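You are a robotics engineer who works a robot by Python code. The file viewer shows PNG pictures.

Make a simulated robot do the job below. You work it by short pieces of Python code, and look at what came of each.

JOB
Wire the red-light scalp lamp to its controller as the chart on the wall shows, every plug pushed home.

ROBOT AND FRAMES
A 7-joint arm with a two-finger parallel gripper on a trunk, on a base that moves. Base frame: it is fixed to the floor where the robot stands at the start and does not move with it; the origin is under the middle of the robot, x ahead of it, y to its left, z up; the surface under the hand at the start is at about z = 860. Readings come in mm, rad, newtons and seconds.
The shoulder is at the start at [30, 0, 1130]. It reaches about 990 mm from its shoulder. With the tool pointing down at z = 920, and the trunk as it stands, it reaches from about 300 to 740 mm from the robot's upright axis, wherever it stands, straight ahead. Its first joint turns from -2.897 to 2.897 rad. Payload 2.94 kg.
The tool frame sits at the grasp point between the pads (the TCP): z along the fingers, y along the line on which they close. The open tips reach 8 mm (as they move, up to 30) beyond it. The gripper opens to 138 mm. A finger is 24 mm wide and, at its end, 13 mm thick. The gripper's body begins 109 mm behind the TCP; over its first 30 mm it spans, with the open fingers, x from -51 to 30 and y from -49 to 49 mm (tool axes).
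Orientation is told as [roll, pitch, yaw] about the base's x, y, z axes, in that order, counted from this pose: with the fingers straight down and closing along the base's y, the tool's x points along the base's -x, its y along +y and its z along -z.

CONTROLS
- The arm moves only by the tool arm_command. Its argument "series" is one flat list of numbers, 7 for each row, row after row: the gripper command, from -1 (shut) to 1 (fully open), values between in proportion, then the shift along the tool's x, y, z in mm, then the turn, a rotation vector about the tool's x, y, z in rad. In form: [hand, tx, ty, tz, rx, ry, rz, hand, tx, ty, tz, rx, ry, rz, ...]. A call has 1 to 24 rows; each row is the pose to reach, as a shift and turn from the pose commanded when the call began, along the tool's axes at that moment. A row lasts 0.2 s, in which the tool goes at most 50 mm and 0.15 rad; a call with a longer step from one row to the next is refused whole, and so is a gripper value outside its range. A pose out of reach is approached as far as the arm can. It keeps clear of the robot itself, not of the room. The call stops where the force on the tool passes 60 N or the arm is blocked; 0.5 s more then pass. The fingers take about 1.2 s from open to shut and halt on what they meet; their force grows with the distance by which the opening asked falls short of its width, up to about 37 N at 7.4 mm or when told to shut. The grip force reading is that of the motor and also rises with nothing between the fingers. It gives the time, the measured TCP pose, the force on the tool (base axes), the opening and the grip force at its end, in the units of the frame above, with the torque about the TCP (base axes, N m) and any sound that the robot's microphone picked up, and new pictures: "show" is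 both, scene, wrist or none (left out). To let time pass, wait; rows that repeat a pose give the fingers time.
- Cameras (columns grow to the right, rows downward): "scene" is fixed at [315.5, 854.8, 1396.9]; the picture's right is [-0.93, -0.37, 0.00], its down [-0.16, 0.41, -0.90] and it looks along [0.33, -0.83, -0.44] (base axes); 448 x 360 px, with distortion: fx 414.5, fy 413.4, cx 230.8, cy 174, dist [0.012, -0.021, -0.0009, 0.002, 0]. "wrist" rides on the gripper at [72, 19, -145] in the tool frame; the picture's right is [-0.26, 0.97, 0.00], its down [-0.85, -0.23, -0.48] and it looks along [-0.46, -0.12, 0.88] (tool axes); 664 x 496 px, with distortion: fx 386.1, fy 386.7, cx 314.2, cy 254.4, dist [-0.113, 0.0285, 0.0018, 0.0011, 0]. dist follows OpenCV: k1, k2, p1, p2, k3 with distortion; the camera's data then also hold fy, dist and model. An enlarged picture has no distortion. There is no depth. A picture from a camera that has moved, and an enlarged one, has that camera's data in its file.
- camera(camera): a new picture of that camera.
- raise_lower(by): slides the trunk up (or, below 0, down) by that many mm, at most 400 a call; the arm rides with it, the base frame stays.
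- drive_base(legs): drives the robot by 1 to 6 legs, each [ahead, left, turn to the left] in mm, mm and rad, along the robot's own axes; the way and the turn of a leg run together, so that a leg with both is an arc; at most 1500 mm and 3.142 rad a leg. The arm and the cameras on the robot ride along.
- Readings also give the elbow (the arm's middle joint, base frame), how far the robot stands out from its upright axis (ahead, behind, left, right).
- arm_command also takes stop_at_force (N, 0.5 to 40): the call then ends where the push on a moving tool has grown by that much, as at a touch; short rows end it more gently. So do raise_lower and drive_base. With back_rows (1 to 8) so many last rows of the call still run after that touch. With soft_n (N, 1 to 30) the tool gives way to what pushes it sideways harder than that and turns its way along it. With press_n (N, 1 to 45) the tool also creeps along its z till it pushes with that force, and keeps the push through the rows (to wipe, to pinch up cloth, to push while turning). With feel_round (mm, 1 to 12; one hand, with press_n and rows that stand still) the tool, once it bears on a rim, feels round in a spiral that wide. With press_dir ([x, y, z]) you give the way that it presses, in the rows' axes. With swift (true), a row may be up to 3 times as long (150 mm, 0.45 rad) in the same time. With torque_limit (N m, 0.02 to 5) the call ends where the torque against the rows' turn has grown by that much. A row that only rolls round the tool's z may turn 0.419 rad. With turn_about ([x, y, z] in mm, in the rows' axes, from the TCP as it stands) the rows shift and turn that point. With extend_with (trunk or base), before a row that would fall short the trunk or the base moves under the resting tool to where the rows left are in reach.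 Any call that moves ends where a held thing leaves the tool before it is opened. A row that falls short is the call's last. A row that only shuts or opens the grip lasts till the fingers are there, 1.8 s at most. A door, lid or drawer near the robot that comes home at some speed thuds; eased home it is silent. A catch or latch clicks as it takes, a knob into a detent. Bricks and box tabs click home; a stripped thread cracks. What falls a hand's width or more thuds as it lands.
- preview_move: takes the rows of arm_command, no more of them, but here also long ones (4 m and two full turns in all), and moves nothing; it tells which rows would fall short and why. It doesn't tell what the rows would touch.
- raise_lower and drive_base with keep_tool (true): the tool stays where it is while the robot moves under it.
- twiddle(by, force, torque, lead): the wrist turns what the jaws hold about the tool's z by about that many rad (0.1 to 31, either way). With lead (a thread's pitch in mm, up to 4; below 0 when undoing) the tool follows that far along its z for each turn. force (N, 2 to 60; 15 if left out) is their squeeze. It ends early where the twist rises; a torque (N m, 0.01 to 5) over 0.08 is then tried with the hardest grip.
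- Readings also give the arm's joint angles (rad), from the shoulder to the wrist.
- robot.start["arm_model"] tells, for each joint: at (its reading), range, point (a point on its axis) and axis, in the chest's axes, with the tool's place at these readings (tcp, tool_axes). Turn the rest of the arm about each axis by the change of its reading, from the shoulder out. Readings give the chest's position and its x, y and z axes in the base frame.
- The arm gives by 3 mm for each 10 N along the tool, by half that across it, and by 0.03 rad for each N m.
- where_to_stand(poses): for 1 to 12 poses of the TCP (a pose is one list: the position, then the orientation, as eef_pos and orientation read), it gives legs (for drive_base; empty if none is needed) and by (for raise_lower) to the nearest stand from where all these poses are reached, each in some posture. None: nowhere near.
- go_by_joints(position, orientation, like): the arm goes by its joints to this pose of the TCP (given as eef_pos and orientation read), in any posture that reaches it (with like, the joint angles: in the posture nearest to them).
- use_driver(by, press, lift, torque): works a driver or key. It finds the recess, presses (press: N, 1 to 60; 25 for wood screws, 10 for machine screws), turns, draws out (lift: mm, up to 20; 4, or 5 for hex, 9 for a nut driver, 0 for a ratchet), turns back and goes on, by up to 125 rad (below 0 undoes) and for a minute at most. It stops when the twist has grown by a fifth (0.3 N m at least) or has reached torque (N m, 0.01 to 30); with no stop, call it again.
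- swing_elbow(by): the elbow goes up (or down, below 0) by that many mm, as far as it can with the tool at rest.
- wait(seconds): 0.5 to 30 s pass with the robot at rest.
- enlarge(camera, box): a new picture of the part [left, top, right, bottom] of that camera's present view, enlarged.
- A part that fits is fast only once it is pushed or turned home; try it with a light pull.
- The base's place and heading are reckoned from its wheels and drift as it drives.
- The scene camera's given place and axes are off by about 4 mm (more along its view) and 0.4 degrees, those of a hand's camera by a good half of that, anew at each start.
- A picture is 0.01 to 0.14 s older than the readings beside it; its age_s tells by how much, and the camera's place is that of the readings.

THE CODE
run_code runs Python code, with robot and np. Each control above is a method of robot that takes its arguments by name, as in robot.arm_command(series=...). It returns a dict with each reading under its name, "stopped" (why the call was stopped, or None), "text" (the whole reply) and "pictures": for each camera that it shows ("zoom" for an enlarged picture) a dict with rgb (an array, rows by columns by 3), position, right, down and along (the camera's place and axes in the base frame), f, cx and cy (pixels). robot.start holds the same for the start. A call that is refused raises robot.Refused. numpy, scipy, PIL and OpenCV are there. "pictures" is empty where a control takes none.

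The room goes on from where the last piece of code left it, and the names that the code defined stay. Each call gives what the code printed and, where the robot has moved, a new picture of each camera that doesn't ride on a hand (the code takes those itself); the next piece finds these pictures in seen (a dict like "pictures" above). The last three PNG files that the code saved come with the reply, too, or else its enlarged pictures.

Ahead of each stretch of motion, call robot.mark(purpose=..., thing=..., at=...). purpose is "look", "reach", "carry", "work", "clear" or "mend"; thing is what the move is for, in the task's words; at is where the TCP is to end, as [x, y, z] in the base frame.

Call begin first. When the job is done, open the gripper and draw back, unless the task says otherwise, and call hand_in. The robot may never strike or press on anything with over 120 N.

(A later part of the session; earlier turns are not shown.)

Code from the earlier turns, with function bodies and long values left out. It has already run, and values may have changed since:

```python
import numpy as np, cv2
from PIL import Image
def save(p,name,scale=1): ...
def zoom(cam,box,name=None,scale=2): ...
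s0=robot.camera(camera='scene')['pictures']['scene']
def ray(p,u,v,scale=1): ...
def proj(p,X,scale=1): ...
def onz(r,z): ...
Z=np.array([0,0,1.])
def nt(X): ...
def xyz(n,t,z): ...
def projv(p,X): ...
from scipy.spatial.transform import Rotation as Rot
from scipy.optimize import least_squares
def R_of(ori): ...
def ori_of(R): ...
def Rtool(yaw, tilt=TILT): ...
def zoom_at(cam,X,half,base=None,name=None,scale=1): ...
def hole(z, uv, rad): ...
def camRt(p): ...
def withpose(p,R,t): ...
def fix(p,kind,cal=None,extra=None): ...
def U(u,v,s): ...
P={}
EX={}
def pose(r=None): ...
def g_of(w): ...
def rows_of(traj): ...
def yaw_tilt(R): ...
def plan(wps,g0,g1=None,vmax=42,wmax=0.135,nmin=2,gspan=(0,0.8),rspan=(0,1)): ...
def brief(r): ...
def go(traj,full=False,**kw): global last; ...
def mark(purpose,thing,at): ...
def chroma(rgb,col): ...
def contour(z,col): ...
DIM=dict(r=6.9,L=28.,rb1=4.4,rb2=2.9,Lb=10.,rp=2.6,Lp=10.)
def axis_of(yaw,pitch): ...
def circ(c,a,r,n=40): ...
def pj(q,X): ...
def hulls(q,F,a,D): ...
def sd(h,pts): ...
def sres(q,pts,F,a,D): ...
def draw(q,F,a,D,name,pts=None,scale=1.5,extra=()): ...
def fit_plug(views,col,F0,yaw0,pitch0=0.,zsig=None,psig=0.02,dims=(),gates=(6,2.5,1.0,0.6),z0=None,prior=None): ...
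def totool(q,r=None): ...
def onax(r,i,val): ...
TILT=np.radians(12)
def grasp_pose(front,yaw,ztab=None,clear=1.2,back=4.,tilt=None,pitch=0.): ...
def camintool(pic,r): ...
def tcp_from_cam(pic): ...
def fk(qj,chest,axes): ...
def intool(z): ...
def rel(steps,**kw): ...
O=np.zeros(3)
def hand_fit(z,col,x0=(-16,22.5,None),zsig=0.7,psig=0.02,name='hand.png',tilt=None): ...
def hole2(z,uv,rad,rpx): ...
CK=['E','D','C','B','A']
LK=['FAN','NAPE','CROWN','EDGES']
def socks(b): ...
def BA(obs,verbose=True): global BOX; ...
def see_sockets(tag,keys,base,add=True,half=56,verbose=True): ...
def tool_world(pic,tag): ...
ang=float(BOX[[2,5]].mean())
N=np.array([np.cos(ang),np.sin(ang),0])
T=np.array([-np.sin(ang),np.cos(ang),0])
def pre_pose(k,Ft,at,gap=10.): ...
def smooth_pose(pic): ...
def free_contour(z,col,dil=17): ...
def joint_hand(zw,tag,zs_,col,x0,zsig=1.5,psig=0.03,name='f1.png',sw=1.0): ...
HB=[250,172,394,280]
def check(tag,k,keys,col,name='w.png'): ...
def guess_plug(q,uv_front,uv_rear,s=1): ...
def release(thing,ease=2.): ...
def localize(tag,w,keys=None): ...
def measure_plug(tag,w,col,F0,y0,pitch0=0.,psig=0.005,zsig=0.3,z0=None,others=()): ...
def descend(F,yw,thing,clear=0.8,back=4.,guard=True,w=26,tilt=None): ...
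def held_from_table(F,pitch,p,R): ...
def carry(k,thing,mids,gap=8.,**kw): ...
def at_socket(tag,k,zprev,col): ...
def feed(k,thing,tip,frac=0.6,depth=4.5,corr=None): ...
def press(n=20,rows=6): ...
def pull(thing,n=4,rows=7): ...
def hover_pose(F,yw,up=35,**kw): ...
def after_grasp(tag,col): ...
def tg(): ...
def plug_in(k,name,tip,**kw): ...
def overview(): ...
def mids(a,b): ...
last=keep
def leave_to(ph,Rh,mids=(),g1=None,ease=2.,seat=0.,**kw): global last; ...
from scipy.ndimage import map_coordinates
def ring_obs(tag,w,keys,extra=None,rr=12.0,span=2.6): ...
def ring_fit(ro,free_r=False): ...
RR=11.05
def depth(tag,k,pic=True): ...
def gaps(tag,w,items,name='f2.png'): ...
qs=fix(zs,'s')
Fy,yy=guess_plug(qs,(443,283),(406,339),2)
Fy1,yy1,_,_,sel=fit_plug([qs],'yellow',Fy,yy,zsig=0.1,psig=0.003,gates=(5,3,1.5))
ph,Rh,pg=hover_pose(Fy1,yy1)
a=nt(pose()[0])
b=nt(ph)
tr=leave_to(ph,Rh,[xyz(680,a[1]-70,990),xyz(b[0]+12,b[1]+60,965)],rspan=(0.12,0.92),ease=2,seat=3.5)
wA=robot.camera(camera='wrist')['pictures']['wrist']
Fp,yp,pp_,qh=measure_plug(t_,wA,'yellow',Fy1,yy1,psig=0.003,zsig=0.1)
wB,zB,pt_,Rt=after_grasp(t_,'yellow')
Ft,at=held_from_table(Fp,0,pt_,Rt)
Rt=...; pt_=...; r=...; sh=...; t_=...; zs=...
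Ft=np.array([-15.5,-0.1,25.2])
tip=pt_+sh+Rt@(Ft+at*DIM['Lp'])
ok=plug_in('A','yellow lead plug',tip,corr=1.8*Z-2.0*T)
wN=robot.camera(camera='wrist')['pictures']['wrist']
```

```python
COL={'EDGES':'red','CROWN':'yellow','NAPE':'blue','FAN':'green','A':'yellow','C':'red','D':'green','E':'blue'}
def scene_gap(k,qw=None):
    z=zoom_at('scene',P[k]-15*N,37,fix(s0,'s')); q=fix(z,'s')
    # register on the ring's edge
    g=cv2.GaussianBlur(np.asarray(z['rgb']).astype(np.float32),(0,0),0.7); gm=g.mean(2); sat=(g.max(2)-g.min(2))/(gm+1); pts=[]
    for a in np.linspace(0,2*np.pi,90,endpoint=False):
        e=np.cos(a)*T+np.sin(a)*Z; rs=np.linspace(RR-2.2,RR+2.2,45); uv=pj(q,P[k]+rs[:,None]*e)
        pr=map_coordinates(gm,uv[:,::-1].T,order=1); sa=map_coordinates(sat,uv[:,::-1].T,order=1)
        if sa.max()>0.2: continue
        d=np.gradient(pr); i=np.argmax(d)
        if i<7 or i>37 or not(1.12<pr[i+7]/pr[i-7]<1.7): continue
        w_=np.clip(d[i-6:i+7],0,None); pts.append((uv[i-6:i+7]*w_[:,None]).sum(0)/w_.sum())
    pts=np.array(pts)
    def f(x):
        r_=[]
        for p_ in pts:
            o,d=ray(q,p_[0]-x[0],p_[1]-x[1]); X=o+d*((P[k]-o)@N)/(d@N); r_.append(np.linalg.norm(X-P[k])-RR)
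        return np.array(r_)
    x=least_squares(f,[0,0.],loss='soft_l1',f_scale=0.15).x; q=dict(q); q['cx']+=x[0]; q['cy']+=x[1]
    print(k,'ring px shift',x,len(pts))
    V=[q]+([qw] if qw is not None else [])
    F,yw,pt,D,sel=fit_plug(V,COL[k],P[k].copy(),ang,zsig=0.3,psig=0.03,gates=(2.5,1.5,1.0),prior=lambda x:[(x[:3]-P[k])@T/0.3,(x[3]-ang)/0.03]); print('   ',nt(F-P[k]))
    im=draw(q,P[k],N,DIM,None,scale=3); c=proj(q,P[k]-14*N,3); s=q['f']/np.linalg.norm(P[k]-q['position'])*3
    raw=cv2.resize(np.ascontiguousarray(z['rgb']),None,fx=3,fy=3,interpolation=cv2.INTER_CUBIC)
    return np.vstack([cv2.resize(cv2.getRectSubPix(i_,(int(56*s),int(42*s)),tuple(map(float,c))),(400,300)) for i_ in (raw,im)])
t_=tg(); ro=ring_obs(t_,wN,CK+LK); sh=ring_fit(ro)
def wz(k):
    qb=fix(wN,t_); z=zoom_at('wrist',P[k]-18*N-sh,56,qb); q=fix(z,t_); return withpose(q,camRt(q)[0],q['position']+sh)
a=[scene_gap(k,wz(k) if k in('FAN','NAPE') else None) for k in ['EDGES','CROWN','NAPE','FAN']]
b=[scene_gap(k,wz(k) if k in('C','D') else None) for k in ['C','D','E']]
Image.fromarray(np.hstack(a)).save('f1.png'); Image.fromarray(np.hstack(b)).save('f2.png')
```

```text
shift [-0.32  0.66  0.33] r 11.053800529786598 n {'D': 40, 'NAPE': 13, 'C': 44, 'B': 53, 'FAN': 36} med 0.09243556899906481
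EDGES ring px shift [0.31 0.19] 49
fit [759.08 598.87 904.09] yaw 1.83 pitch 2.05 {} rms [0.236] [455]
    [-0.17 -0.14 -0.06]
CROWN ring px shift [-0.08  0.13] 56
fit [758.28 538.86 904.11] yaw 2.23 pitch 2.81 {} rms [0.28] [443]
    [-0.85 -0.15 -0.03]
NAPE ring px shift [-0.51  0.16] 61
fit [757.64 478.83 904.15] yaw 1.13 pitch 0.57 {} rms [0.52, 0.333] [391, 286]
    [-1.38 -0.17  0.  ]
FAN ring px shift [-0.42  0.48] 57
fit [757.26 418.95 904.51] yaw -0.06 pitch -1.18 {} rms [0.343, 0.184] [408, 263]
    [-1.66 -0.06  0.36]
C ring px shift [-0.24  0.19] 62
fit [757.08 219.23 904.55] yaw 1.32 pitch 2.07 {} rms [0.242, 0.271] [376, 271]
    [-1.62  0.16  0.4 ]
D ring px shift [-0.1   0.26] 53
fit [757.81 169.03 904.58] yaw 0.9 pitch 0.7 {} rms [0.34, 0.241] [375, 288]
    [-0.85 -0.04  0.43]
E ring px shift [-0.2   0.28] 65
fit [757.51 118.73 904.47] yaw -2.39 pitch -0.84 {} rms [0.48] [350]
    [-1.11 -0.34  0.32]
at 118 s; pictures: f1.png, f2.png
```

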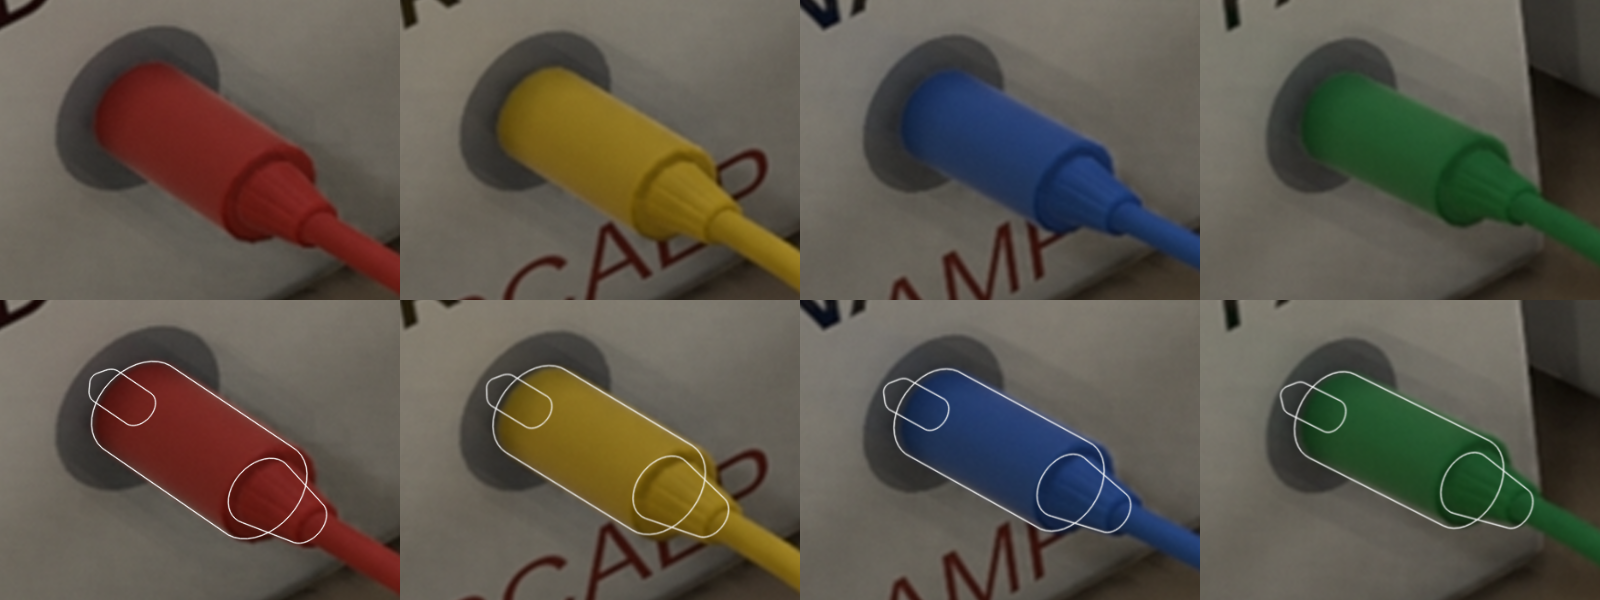

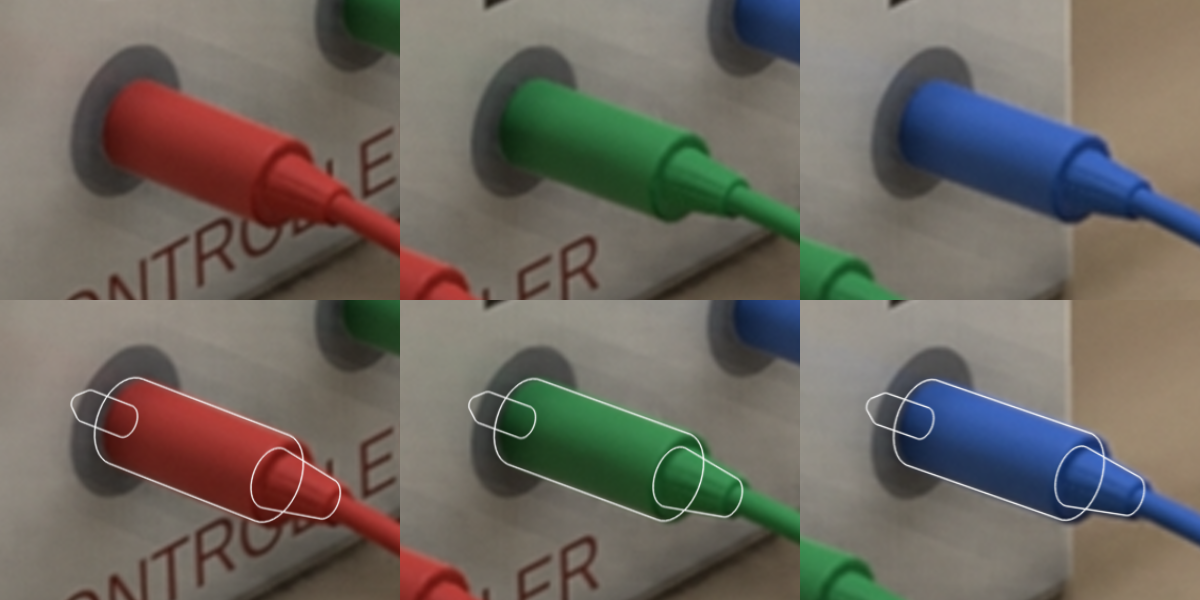

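```python
mark('work','yellow lead plug into A',pose()[0]+1*N)
r=press(15,6); e,w=depth(tg(),'A')
```

```text
t 119.3 stop None nt [738.92 318.92 925.7 ] yaw/tilt [-0.01 11.23] F(ntz) [-13.58  -0.36   0.3 ] tq [0.02, 0.28, 0.0] w 12.3 gf 36.9
[]
shift [-0.68 -0.45 -1.15] r 11.046432413880877 n {'D': 26, 'NAPE': 8, 'C': 37, 'B': 29, 'FAN': 27} med 0.04180615528621878
front - socket [ 0.78  0.32 -0.11]
at 119 s; pictures: scene, w.png
```

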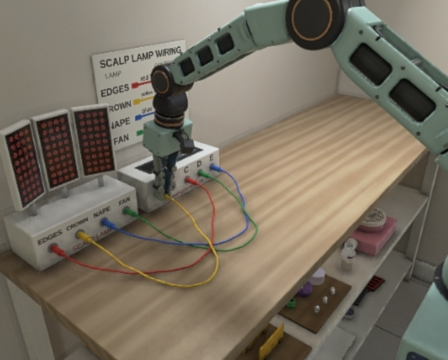

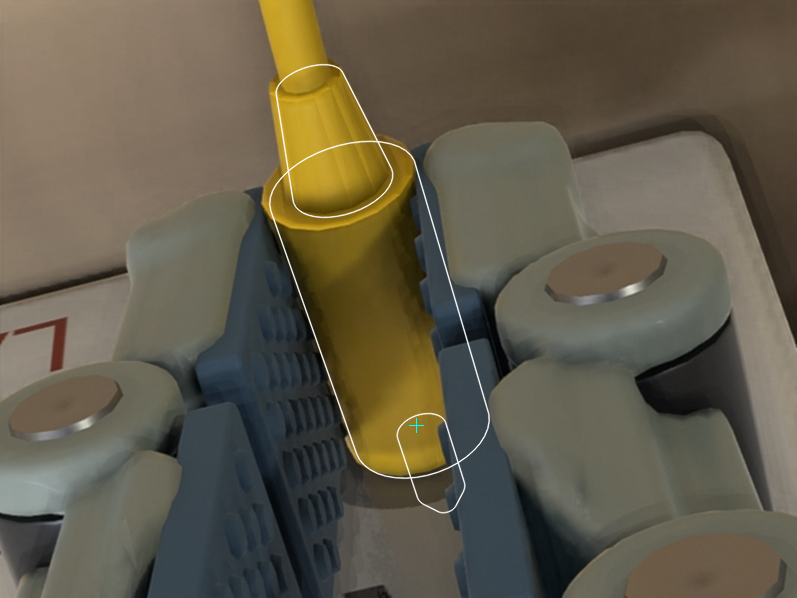

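```python
FR=np.array([-18.,0,22.]); R12=Rtool(ang,TILT)
def regrip_pose(k,gap): return P[k]-gap*N-R12@FR
def hop(k,gap,thing):
    """ease off the push, let go, and go over the plugs to stand open round plug k"""
    global last
    pa=pose()[0]; off=-nt(last['ft_force'])[0]/2.05
    last['eef_pos']=list(pa+off*N); last['orientation']=list(ori_of(R12)); g=g_of(28); zt=R12[:,2]
    head=[(-1,pa+0.35*off*N,R12),(-1,pa+0.3*N,R12),(g,pa+0.3*N,R12),(g,pa-12*zt,R12)]
    pg=regrip_pose(k,gap); s=np.sign((pg-pa)@T)
    keep=last; last=dict(last); last['eef_pos']=list(head[-1][1])
    tr=plan([pa-30*zt+s*5*T,(pa+pg)/2-40*zt,pg-32*zt-s*4*T,pg-16*zt,(pg,R12)],g,g,vmax=30); last=keep
    mark('mend',thing,pg); return go(head+tr)
def around(k):
    w=robot.camera(camera='wrist')['pictures']['wrist']; t_=tg()
    ro=ring_obs(t_,w,CK+LK); sh=ring_fit(ro); p,R=tool_world(w,t_); p=p+sh
    last['eef_pos']=list(p); last['orientation']=list(ori_of(Rot.from_matrix([R,R,pose()[1]]).mean().as_matrix()))
    z=zoom('wrist',HB); q=fix(z,t_); q=withpose(q,camRt(q)[0],q['position']+sh)
    F,yw,pt,D,sel=fit_plug([q],COL[k],P[k].copy(),ang,zsig=0.05,psig=0.003,gates=(2.5,1.2,0.6)); print('gap',nt(F-P[k]),'plug in tool',R.T@(F-p))
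    draw(q,P[k],N,DIM,'w.png',scale=1.2)
    return w,t_,sh,R.T@(F-p)
r=hop('C',1.5,'red lead plug in C')
w,t_,sh,loc=around('C')
gaps(t_,w,[('A','yellow'),('D','green'),('E','blue')])
```

```text
t 122.2 stop None nt [734.18 217.86 922.2 ] yaw/tilt [-0.11 12.15] F(ntz) [-0.38  0.62 -0.4 ] tq [-0.03, 0.0, -0.03] w 28.0 gf 0.1
shift [-0.22 -0.47  0.28] r 11.049598698132982 n {'A': 36, 'D': 15, 'B': 62, 'C': 23, 'E': 30} med 0.037004243249904256
fit [757.   218.99 904.16] yaw 0.25 pitch 0.09 {} rms [0.234] [253]
gap [-1.7  -0.08  0.01] plug in tool [-18.26   0.58  22.18]
shift [-0.22 -0.47  0.28] r 11.049307780013153 n {'A': 35, 'D': 15, 'B': 63, 'C': 24, 'E': 30} med 0.03642540166094932
fit [758.98 319.31 904.16] yaw -1.85 pitch 0.05 {} rms [0.137] [268]
    A [0.2  0.24 0.01]
fit [757.56 169.03 904.15] yaw 0.26 pitch 0.04 {} rms [0.167] [273]
    D [-1.1  -0.04  0.  ]
fit [757.8  118.81 904.15] yaw -0.41 pitch 0.09 {} rms [0.194] [286]
    E [-0.82 -0.26  0.  ]
at 122 s; pictures: scene, w.png, socks.png, f2.png
```

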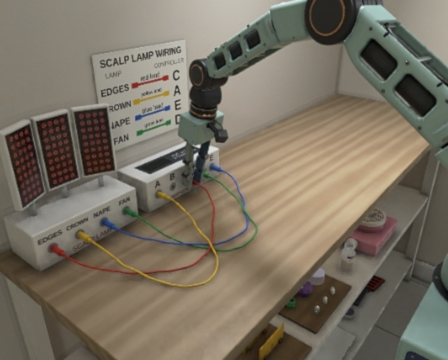

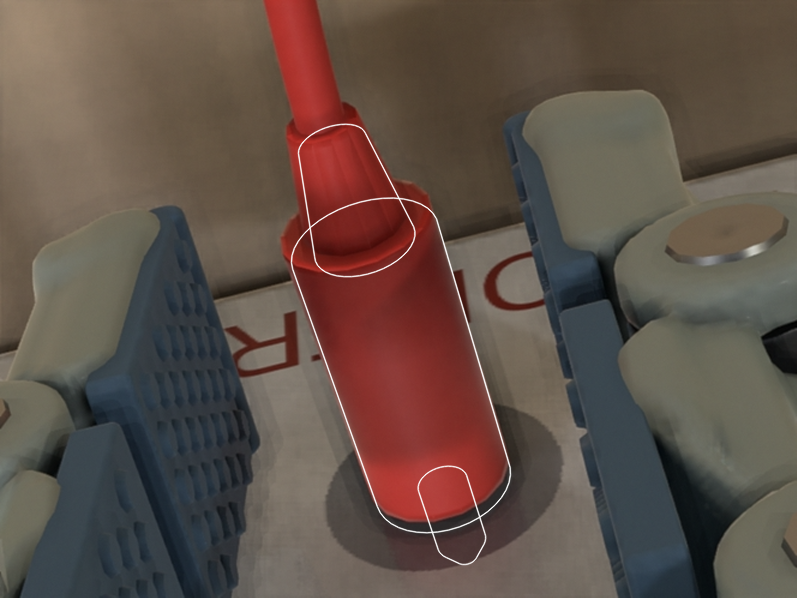

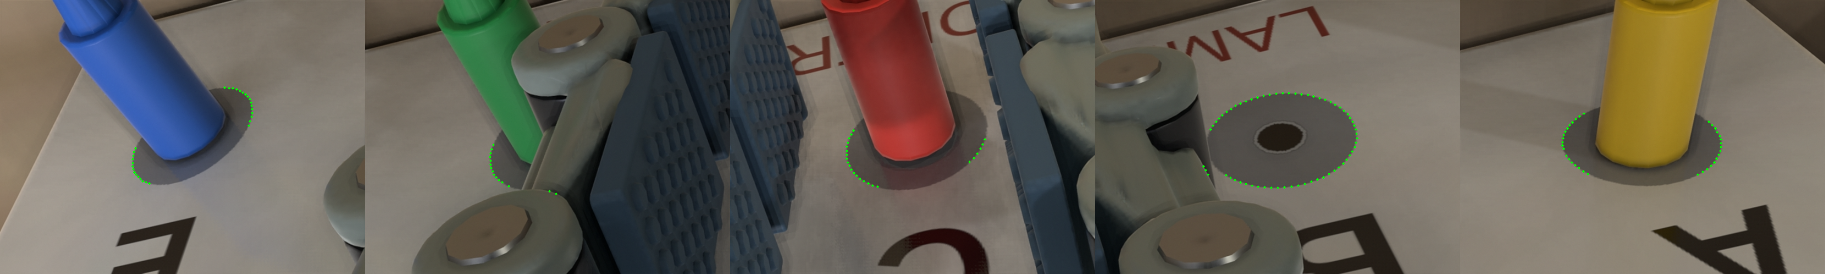

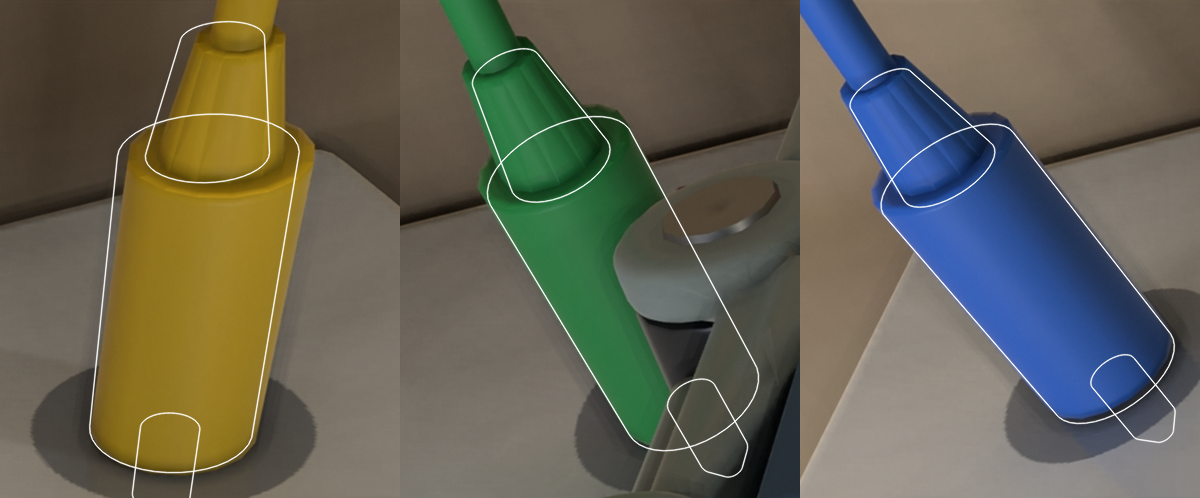

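```python
def repress(k,loc,thing):
    global Ft,at
    p,R=pose(); d=loc[1]*R[:,1]; Ft=loc.copy(); Ft[1]=0; at=np.array([-np.cos(TILT),0,np.sin(TILT)])
    mark('work',thing,p+d+1*N)
    r=rel([(g_of(20),d,O),(-1,d,O)])
    r=press(15,6); e,w=depth(tg(),k); return e
e=repress('C',loc,'red lead plug into C')
```

```text
t 123.2 stop None nt [733.61 218.43 922.7 ] yaw/tilt [-0.11 12.15] F(ntz) [-0.31 -0.39  0.2 ] tq [0.01, 0.01, 0.01] w 12.5 gf 37.2
t 124.6 stop None nt [736.41 219.19 922.2 ] yaw/tilt [-0.15 11.29] F(ntz) [-15.35   0.82   2.6 ] tq [0.11, 0.29, 0.0] w 12.5 gf 36.2
[]
shift [0.56 0.47 0.15] r 11.04532002770557 n {'A': 36, 'D': 23, 'B': 72, 'C': 4, 'E': 31} med 0.04249284097099171
front - socket [0.29 0.31 0.89]
at 125 s; pictures: scene, socks.png, w.png
```

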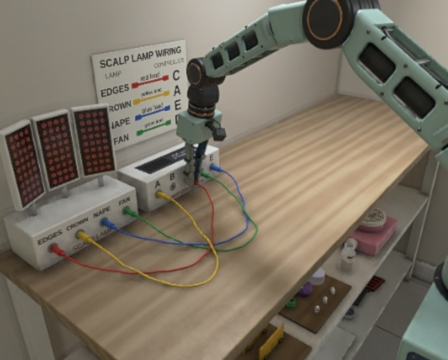

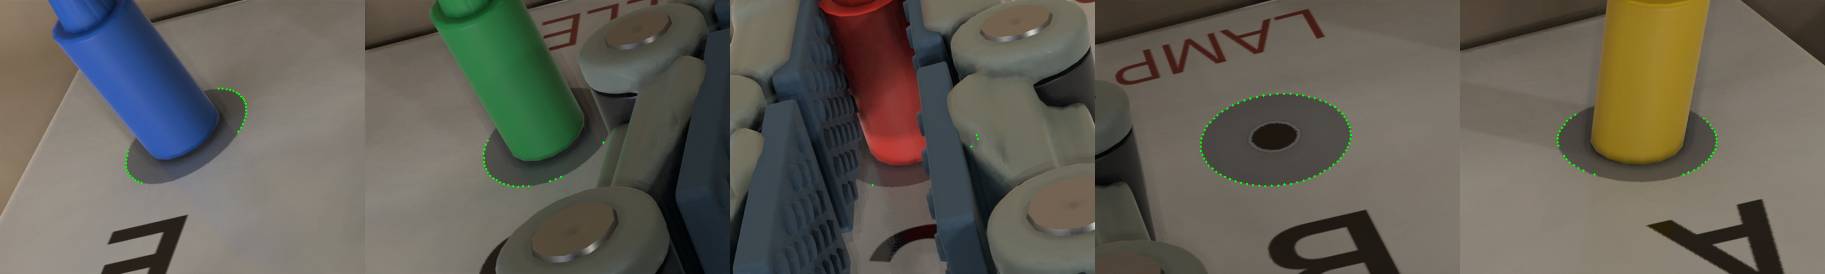

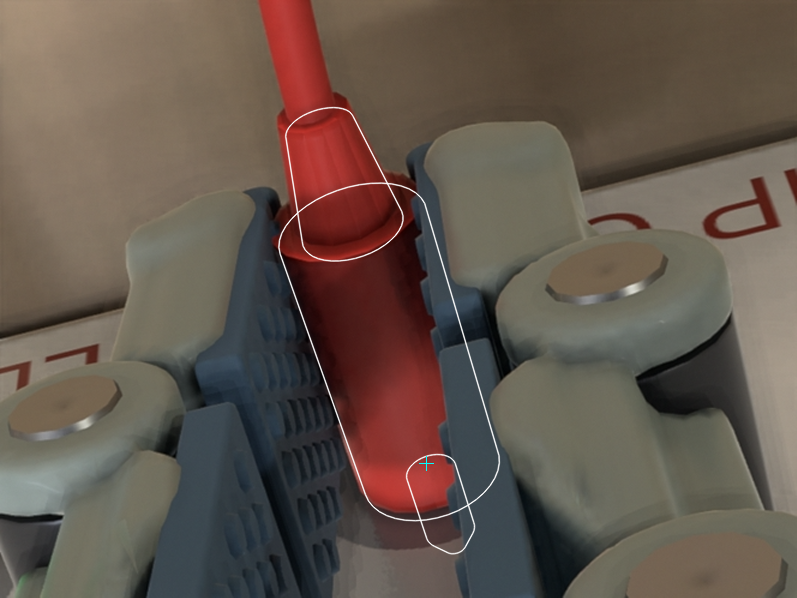

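```python
r=hop('D',0.9,'green lead plug in D')
w,t_,sh,loc=around('D')
if abs(loc[1])<4 and -21<loc[0]<-15:
    e=repress('D',loc,'green lead plug into D')
    r=hop('E',0.8,'blue lead plug in E')
    w,t_,sh,loc=around('E')
    gaps(t_,w,[('C','red'),('D','green'),('E','blue')])
```

```text
t 127.1 stop None nt [733.77 166.99 920.8 ] yaw/tilt [-0.01 12.2 ] F(ntz) [0.14 0.25 0.2 ] tq [-0.05, -0.01, -0.01] w 27.9 gf 0.1
shift [-0.65 -0.51 -1.05] r 11.043702198640023 n {'A': 21, 'D': 26, 'B': 49, 'C': 14, 'E': 15} med 0.039854634467657135
fit [757.82 168.96 904.15] yaw -0.1 pitch 0.08 {} rms [0.23] [277]
gap [-0.83 -0.11  0.  ] plug in tool [-18.56   0.25  21.85]
t 128.0 stop None nt [734.08 168.52 921.2 ] yaw/tilt [ 0.04 12.2 ] F(ntz) [-1.16  0.83  0.9 ] tq [0.02, 0.0, -0.03] w 12.3 gf 36.8
t 129.4 stop None nt [734.41 167.68 921.7 ] yaw/tilt [ 0.12 11.23] F(ntz) [-15.36   2.78   2.  ] tq [0.1, 0.23, 0.07] w 12.3 gf 36.9
[]
shift [-0.49 -0.23 -0.  ] r 11.042941284450274 n {'A': 35, 'D': 8, 'B': 72, 'C': 35, 'E': 17} med 0.040338398845829466
front - socket [-0.39  0.42  0.07]
t 131.8 stop None nt [733.4  116.33 919.7 ] yaw/tilt [ 0.06 12.15] F(ntz) [-0.03  0.1   0.  ] tq [0.0, -0.02, -0.02] w 28.2 gf 0.0
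shift [0.92 0.57 1.  ] r 11.048080149955126 n {'B': 39, 'C': 25, 'D': 25, 'E': 16} med 0.03794967973277075
fit [757.75 118.96 904.15] yaw -0.27 pitch 0.08 {} rms [0.303] [276]
gap [-0.87 -0.11 -0.  ] plug in tool [-19.36   1.61  21.09]
shift [0.92 0.56 1.  ] r 11.048021749084043 n {'B': 39, 'C': 26, 'D': 24, 'E': 16} med 0.036240991355665386
fit [758.49 219.16 904.17] yaw 0.14 pitch 0.08 {} rms [0.212] [255]
    C [-0.21  0.09  0.02]
fit [758.69 169.19 904.15] yaw -0.24 pitch 0.08 {} rms [0.179] [267]
    D [0.03 0.12 0.  ]
fit [757.72 118.96 904.15] yaw -0.29 pitch 0.07 {} rms [0.294] [256]
    E [-0.9  -0.11 -0.  ]
at 132 s; pictures: scene, w.png, socks.png, f2.png
```

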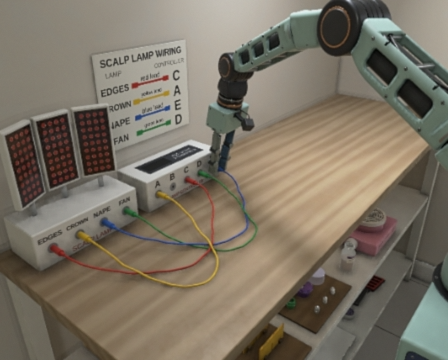

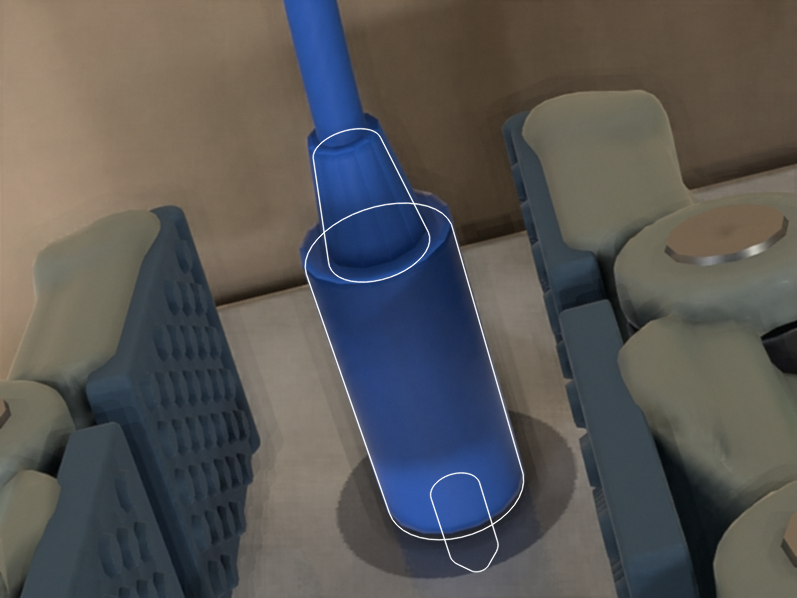

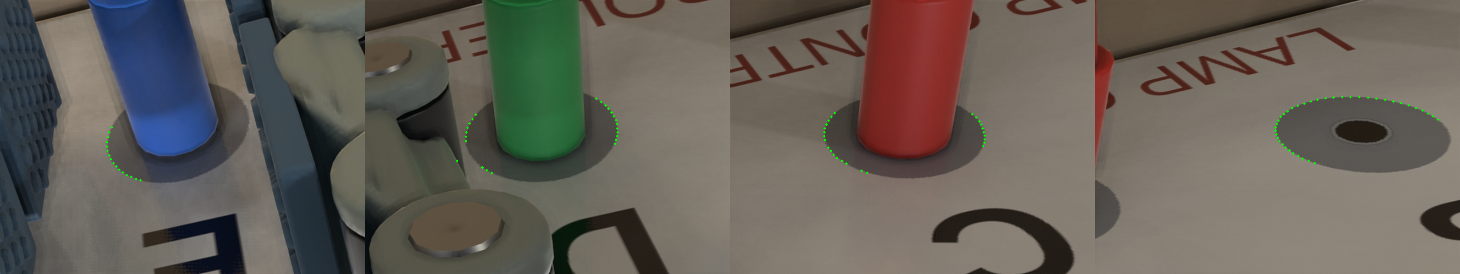

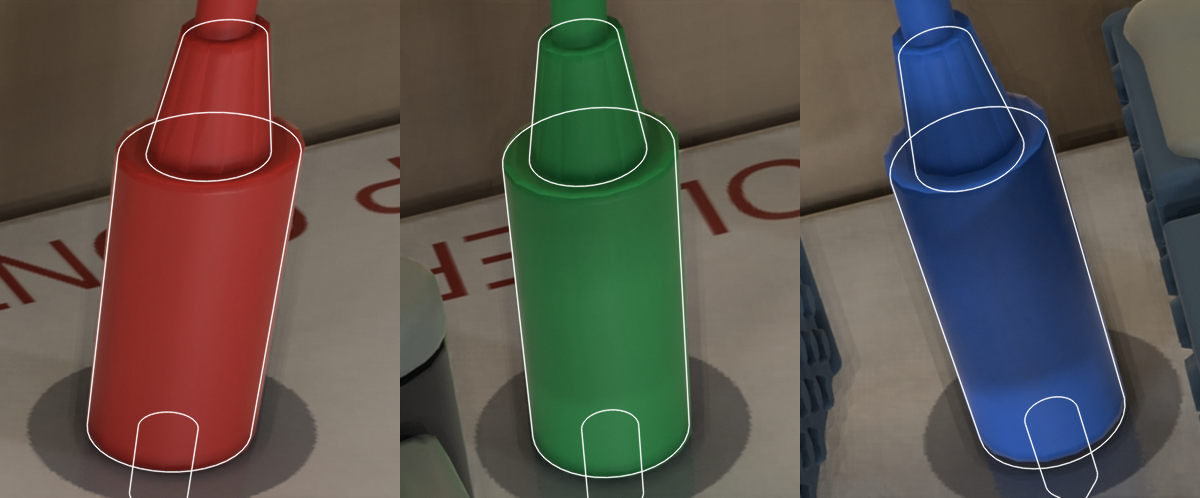

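```python
e=repress('E',loc,'blue lead plug into E')
r=hop('FAN',1.3,'green lead plug in FAN')
w,t_,sh,loc=around('FAN')
```

```text
t 132.7 stop None nt [734.5  118.39 921.2 ] yaw/tilt [ 0.06 12.15] F(ntz) [ 0.08 -0.29  0.1 ] tq [0.02, -0.05, -0.01] w 12.6 gf 36.9
t 134.1 stop None nt [736.5  117.89 920.7 ] yaw/tilt [ 0.25 11.34] F(ntz) [-14.58   1.44   0.7 ] tq [0.12, 0.21, 0.06] w 12.6 gf 37.2
[]
shift [0.61 0.96 1.11] r 11.049601278071302 n {'B': 47, 'C': 27, 'D': 29, 'E': 3} med 0.03951933490018966
front - socket [1.2  0.51 0.21]
t 138.2 stop None nt [732.97 419.26 920.9 ] yaw/tilt [ 0.15 12.09] F(ntz) [-0.17 -0.15  0.  ] tq [-0.01, -0.01, 0.01] w 28.1 gf 0.1
shift [-1.42 -0.07 -0.36] r 11.045122338633197 n {'A': 35, 'NAPE': 23, 'B': 43, 'CROWN': 23, 'FAN': 29} med 0.05023415988448753
fit [758.11 418.78 904.15] yaw -0.22 pitch 0.07 {} rms [0.256] [274]
gap [-0.81 -0.23 -0.  ] plug in tool [-20.17  -1.12  21.67]
at 138 s; pictures: scene, socks.png, w.png
```

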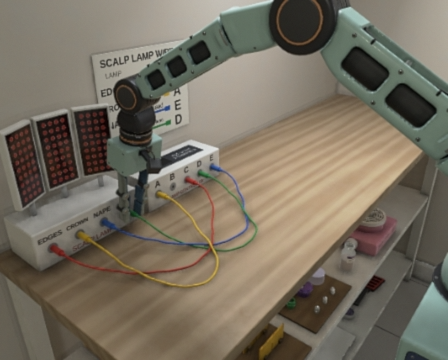

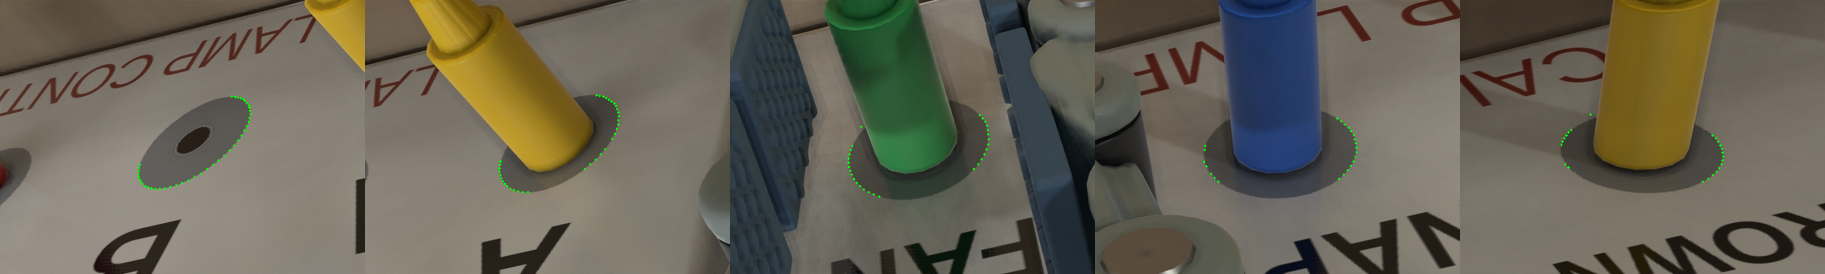

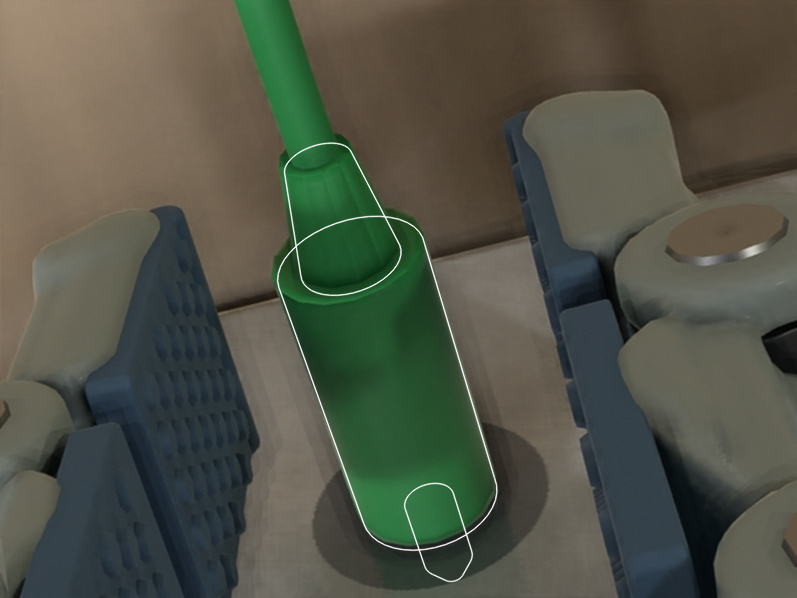

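```python
e=repress('FAN',loc,'green lead plug into FAN')
r=hop('NAPE',1.0,'blue lead plug in NAPE')
w,t_,sh,loc=around('NAPE')
if abs(loc[1])<4 and -22<loc[0]<-15:
    e=repress('NAPE',loc,'blue lead plug into NAPE')
    r=hop('CROWN',0.8,'yellow lead plug in CROWN')
    w,t_,sh,loc=around('CROWN')
    gaps(t_,w,[('EDGES','red'),('CROWN','yellow'),('NAPE','blue'),('FAN','green')])
```

```text
t 138.9 stop None nt [732.84 418.6  920.7 ] yaw/tilt [ 0.17 12.09] F(ntz) [ 0.32 -0.02 -0.6 ] tq [0.04, 0.0, 0.03] w 12.4 gf 36.5
t 140.3 stop None nt [734.93 418.54 920.  ] yaw/tilt [ 0.2  11.23] F(ntz) [-14.46   1.37   2.2 ] tq [0.09, 0.16, 0.02] w 12.1 gf 36.6
[]
shift [-0.72  1.   -1.08] r 11.05330682039054 n {'A': 28, 'NAPE': 24, 'B': 48, 'CROWN': 24, 'FAN': 4} med 0.059024648814260956
front - socket [ 0.45  0.09 -0.33]
t 142.8 stop None nt [735.25 477.37 921.1 ] yaw/tilt [ 0.09 12.26] F(ntz) [-0.34 -1.03 -0.1 ] tq [0.01, 0.0, -0.01] w 27.8 gf 0.1
shift [-0.26  0.24  0.7 ] r 11.046158485943748 n {'A': 42, 'NAPE': 22, 'CROWN': 31, 'FAN': 18, 'EDGES': 34} med 0.08667211123480632
fit [757.96 478.63 904.15] yaw 0.36 pitch 0.08 {} rms [0.27] [275]
gap [-1.06 -0.37  0.  ] plug in tool [-17.17  -0.28  21.56]
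t 143.7 stop None nt [735.84 479.4  921.  ] yaw/tilt [ 0.26 12.15] F(ntz) [-0.96  0.88  0.5 ] tq [0.04, 0.04, 0.07] w 12.5 gf 36.2
t 145.1 stop None nt [736.73 477.67 920.9 ] yaw/tilt [ 0.1 11.4] F(ntz) [-13.83   0.19   1.4 ] tq [0.11, 0.25, 0.04] w 12.5 gf 37.1
[]
shift [-0.4   0.33 -0.3 ] r 11.047774411216492 n {'A': 39, 'NAPE': 2, 'CROWN': 34, 'FAN': 31, 'EDGES': 27} med 0.06546670804690535
front - socket [-1.03  0.45 -0.67]
t 147.5 stop None nt [736.78 536.74 924.2 ] yaw/tilt [ 0.13 12.09] F(ntz) [ 0.09  0.44 -0.3 ] tq [-0.01, -0.04, 0.02] w 28.1 gf 0.0
shift [-0.16  0.48 -0.31] r 11.0492333156069 n {'NAPE': 13, 'CROWN': 13, 'FAN': 30, 'EDGES': 28} med 0.057377975368543055
fit [757.65 538.83 904.16] yaw 0.91 pitch 0.1 {} rms [0.312] [274]
gap [-1.48 -0.17  0.01] plug in tool [-16.35   0.78  24.28]
shift [-0.15  0.48 -0.31] r 11.049150961318773 n {'NAPE': 12, 'CROWN': 13, 'FAN': 29, 'EDGES': 30} med 0.05757112526513364
fit [758.56 598.92 904.16] yaw 1.6 pitch 0.1 {} rms [0.212] [264]
    EDGES [-0.69 -0.09  0.01]
fit [757.71 538.82 904.15] yaw 0.82 pitch 0.09 {} rms [0.298] [255]
    CROWN [-1.43 -0.19  0.  ]
fit [759.06 478.58 904.15] yaw -0.26 pitch 0.08 {} rms [0.262] [273]
    NAPE [ 0.03 -0.42  0.  ]
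fit [759.14 418.52 904.16] yaw 1.88 pitch 0.06 {} rms [0.156] [274]
    FAN [ 0.22 -0.49  0.01]
at 148 s; pictures: scene, w.png, socks.png, f2.png
```

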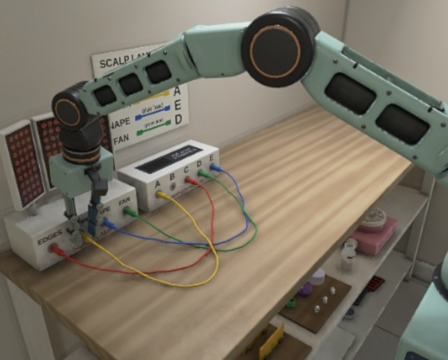

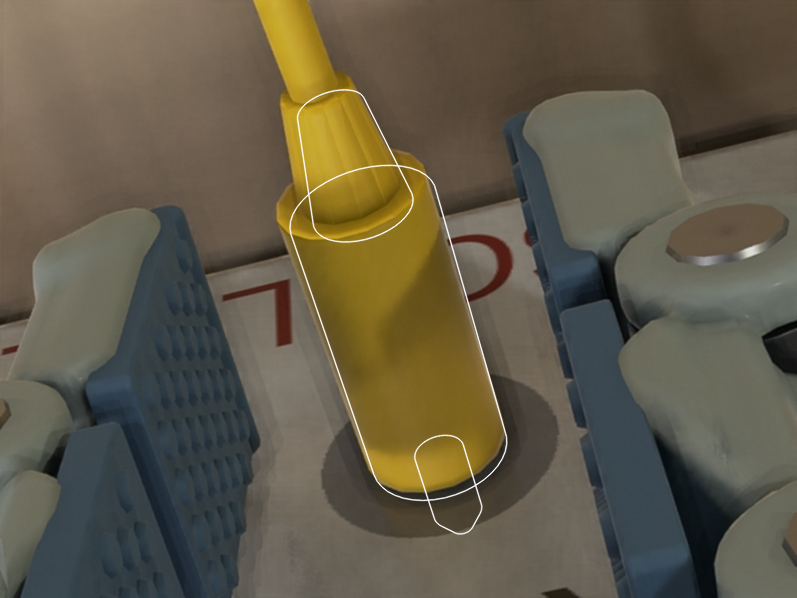

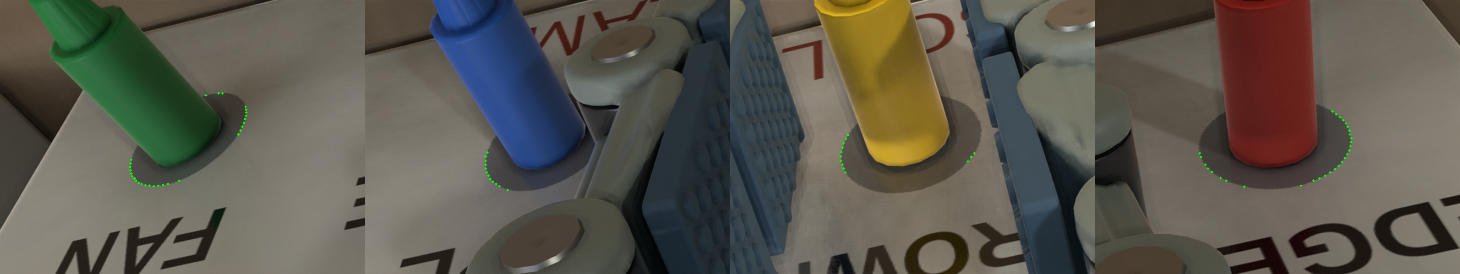

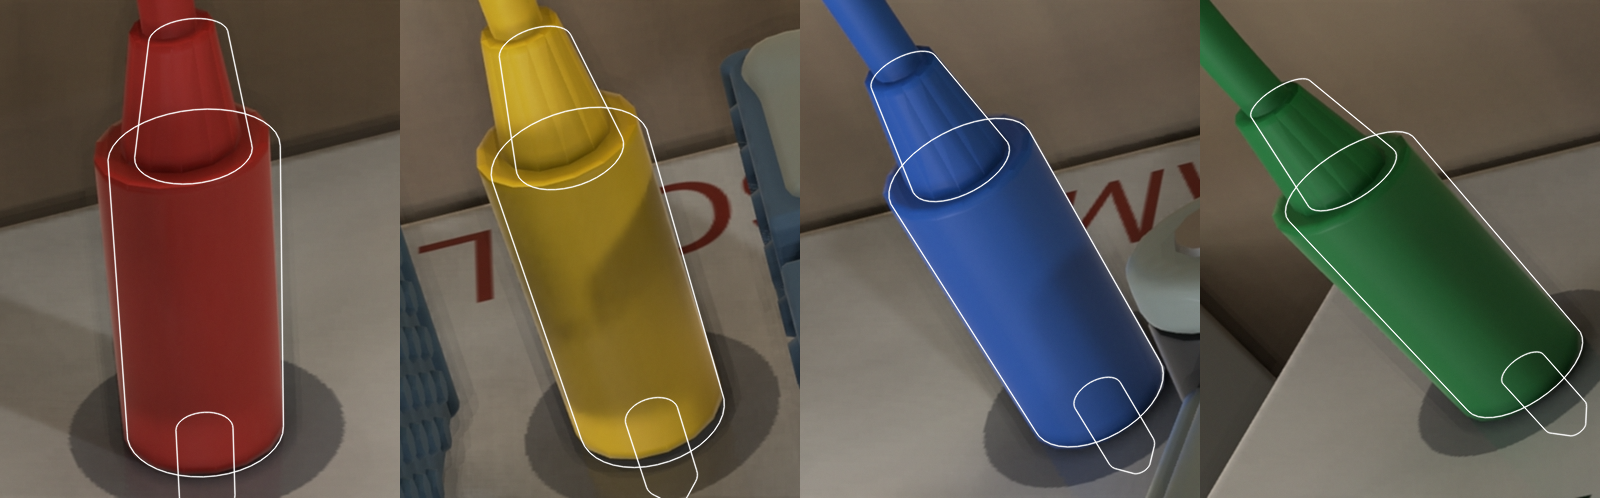

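```python
e=repress('CROWN',loc,'yellow lead plug into CROWN')
pa=pose()[0]; off=-nt(last['ft_force'])[0]/2.05
last['eef_pos']=list(pa+off*N); last['orientation']=list(ori_of(R12)); g=g_of(28); zt=R12[:,2]
head=[(-1,pa+0.35*off*N,R12),(-1,pa+0.3*N,R12),(g,pa+0.3*N,R12),(g,pa-12*zt,R12)]
pe=xyz(560,400,1090)
keep=last; last=dict(last); last['eef_pos']=list(head[-1][1])
tr=head+plan([pa-45*zt-5*N,xyz(660,500,1030),(pe,R12)],g,1,gspan=(0.25,0.95)); last=keep
t=robot.preview_move(series=rows_of(tr))['text']; print(len(tr),t); assert 'every row' in t
mark('clear','yellow lead plug',pe); r=go(tr)
wE=robot.camera(camera='wrist')['pictures']['wrist']
a=[scene_gap(k) for k in ['EDGES','CROWN','NAPE','FAN']]; b=[scene_gap(k) for k in ['A','C','D','E']]
Image.fromarray(np.vstack([np.hstack(a)[:300],np.hstack(b)[:300]])).save('f1.png')
zoom('scene',[15,125,275,333],'zs.png',2.5); save(wE,'w.png',1.4)
```

```text
t 148.7 stop None nt [736.15 539.06 923.8 ] yaw/tilt [ 0.32 12.09] F(ntz) [-0.68  1.37  0.3 ] tq [0.01, 0.0, 0.02] w 12.5 gf 37.3
t 150.1 stop None nt [737.4  537.53 923.6 ] yaw/tilt [ 0.29 11.12] F(ntz) [-13.55   0.68   2.1 ] tq [0.11, 0.33, -0.07] w 12.5 gf 36.1
[]
shift [-0.04  0.06  1.12] r 11.053474800289429 n {'NAPE': 23, 'CROWN': 3, 'FAN': 32, 'EDGES': 42} med 0.06737519406871506
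front - socket [-1.16  0.02 -0.61]
13 every row is in reach
t 153.4 stop None nt [ 561.29  397.09 1087.9 ] yaw/tilt [ 0.03 12.15] F(ntz) [-0.88  0.18  0.  ] tq [0.01, 0.05, -0.02] w 138.1 gf 0.1
EDGES ring px shift [0.34 0.19] 50
fit [759.14 598.84 904.12] yaw 1.87 pitch 2.21 {} rms [0.221] [457]
    [-0.11 -0.16 -0.03]
CROWN ring px shift [-0.09  0.11] 56
fit [759.13 538.86 904.11] yaw 1.59 pitch 2.35 {} rms [0.273] [441]
    [-0.   -0.15 -0.04]
NAPE ring px shift [-0.51  0.16] 61
fit [758.82 478.53 904.35] yaw -0.69 pitch -0.41 {} rms [0.462] [411]
    [-0.21 -0.48  0.2 ]
FAN ring px shift [-0.4   0.47] 61
fit [758.94 418.63 904.34] yaw 0.82 pitch -0.97 {} rms [0.289] [413]
    [ 0.02 -0.37  0.19]
A ring px shift [-0.37  0.48] 59
fit [758.76 318.73 904.38] yaw -0.3 pitch -1.39 {} rms [0.308] [396]
    [-0.03 -0.34  0.23]
C ring px shift [-0.27  0.26] 50
fit [758.61 218.88 904.3 ] yaw 0.44 pitch 1.26 {} rms [0.25] [376]
    [-0.09 -0.19  0.15]
D ring px shift [-0.09  0.26] 55
fit [758.63 168.76 904.42] yaw -0.27 pitch 0.06 {} rms [0.333] [372]
    [-0.03 -0.31  0.27]
E ring px shift [-0.17  0.28] 65
fit [758.22 118.7  904.5 ] yaw -2.67 pitch -1.02 {} rms [0.514] [350]
    [-0.39 -0.37  0.35]
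at 153 s; pictures: scene, f1.png, zs.png, w.png
```

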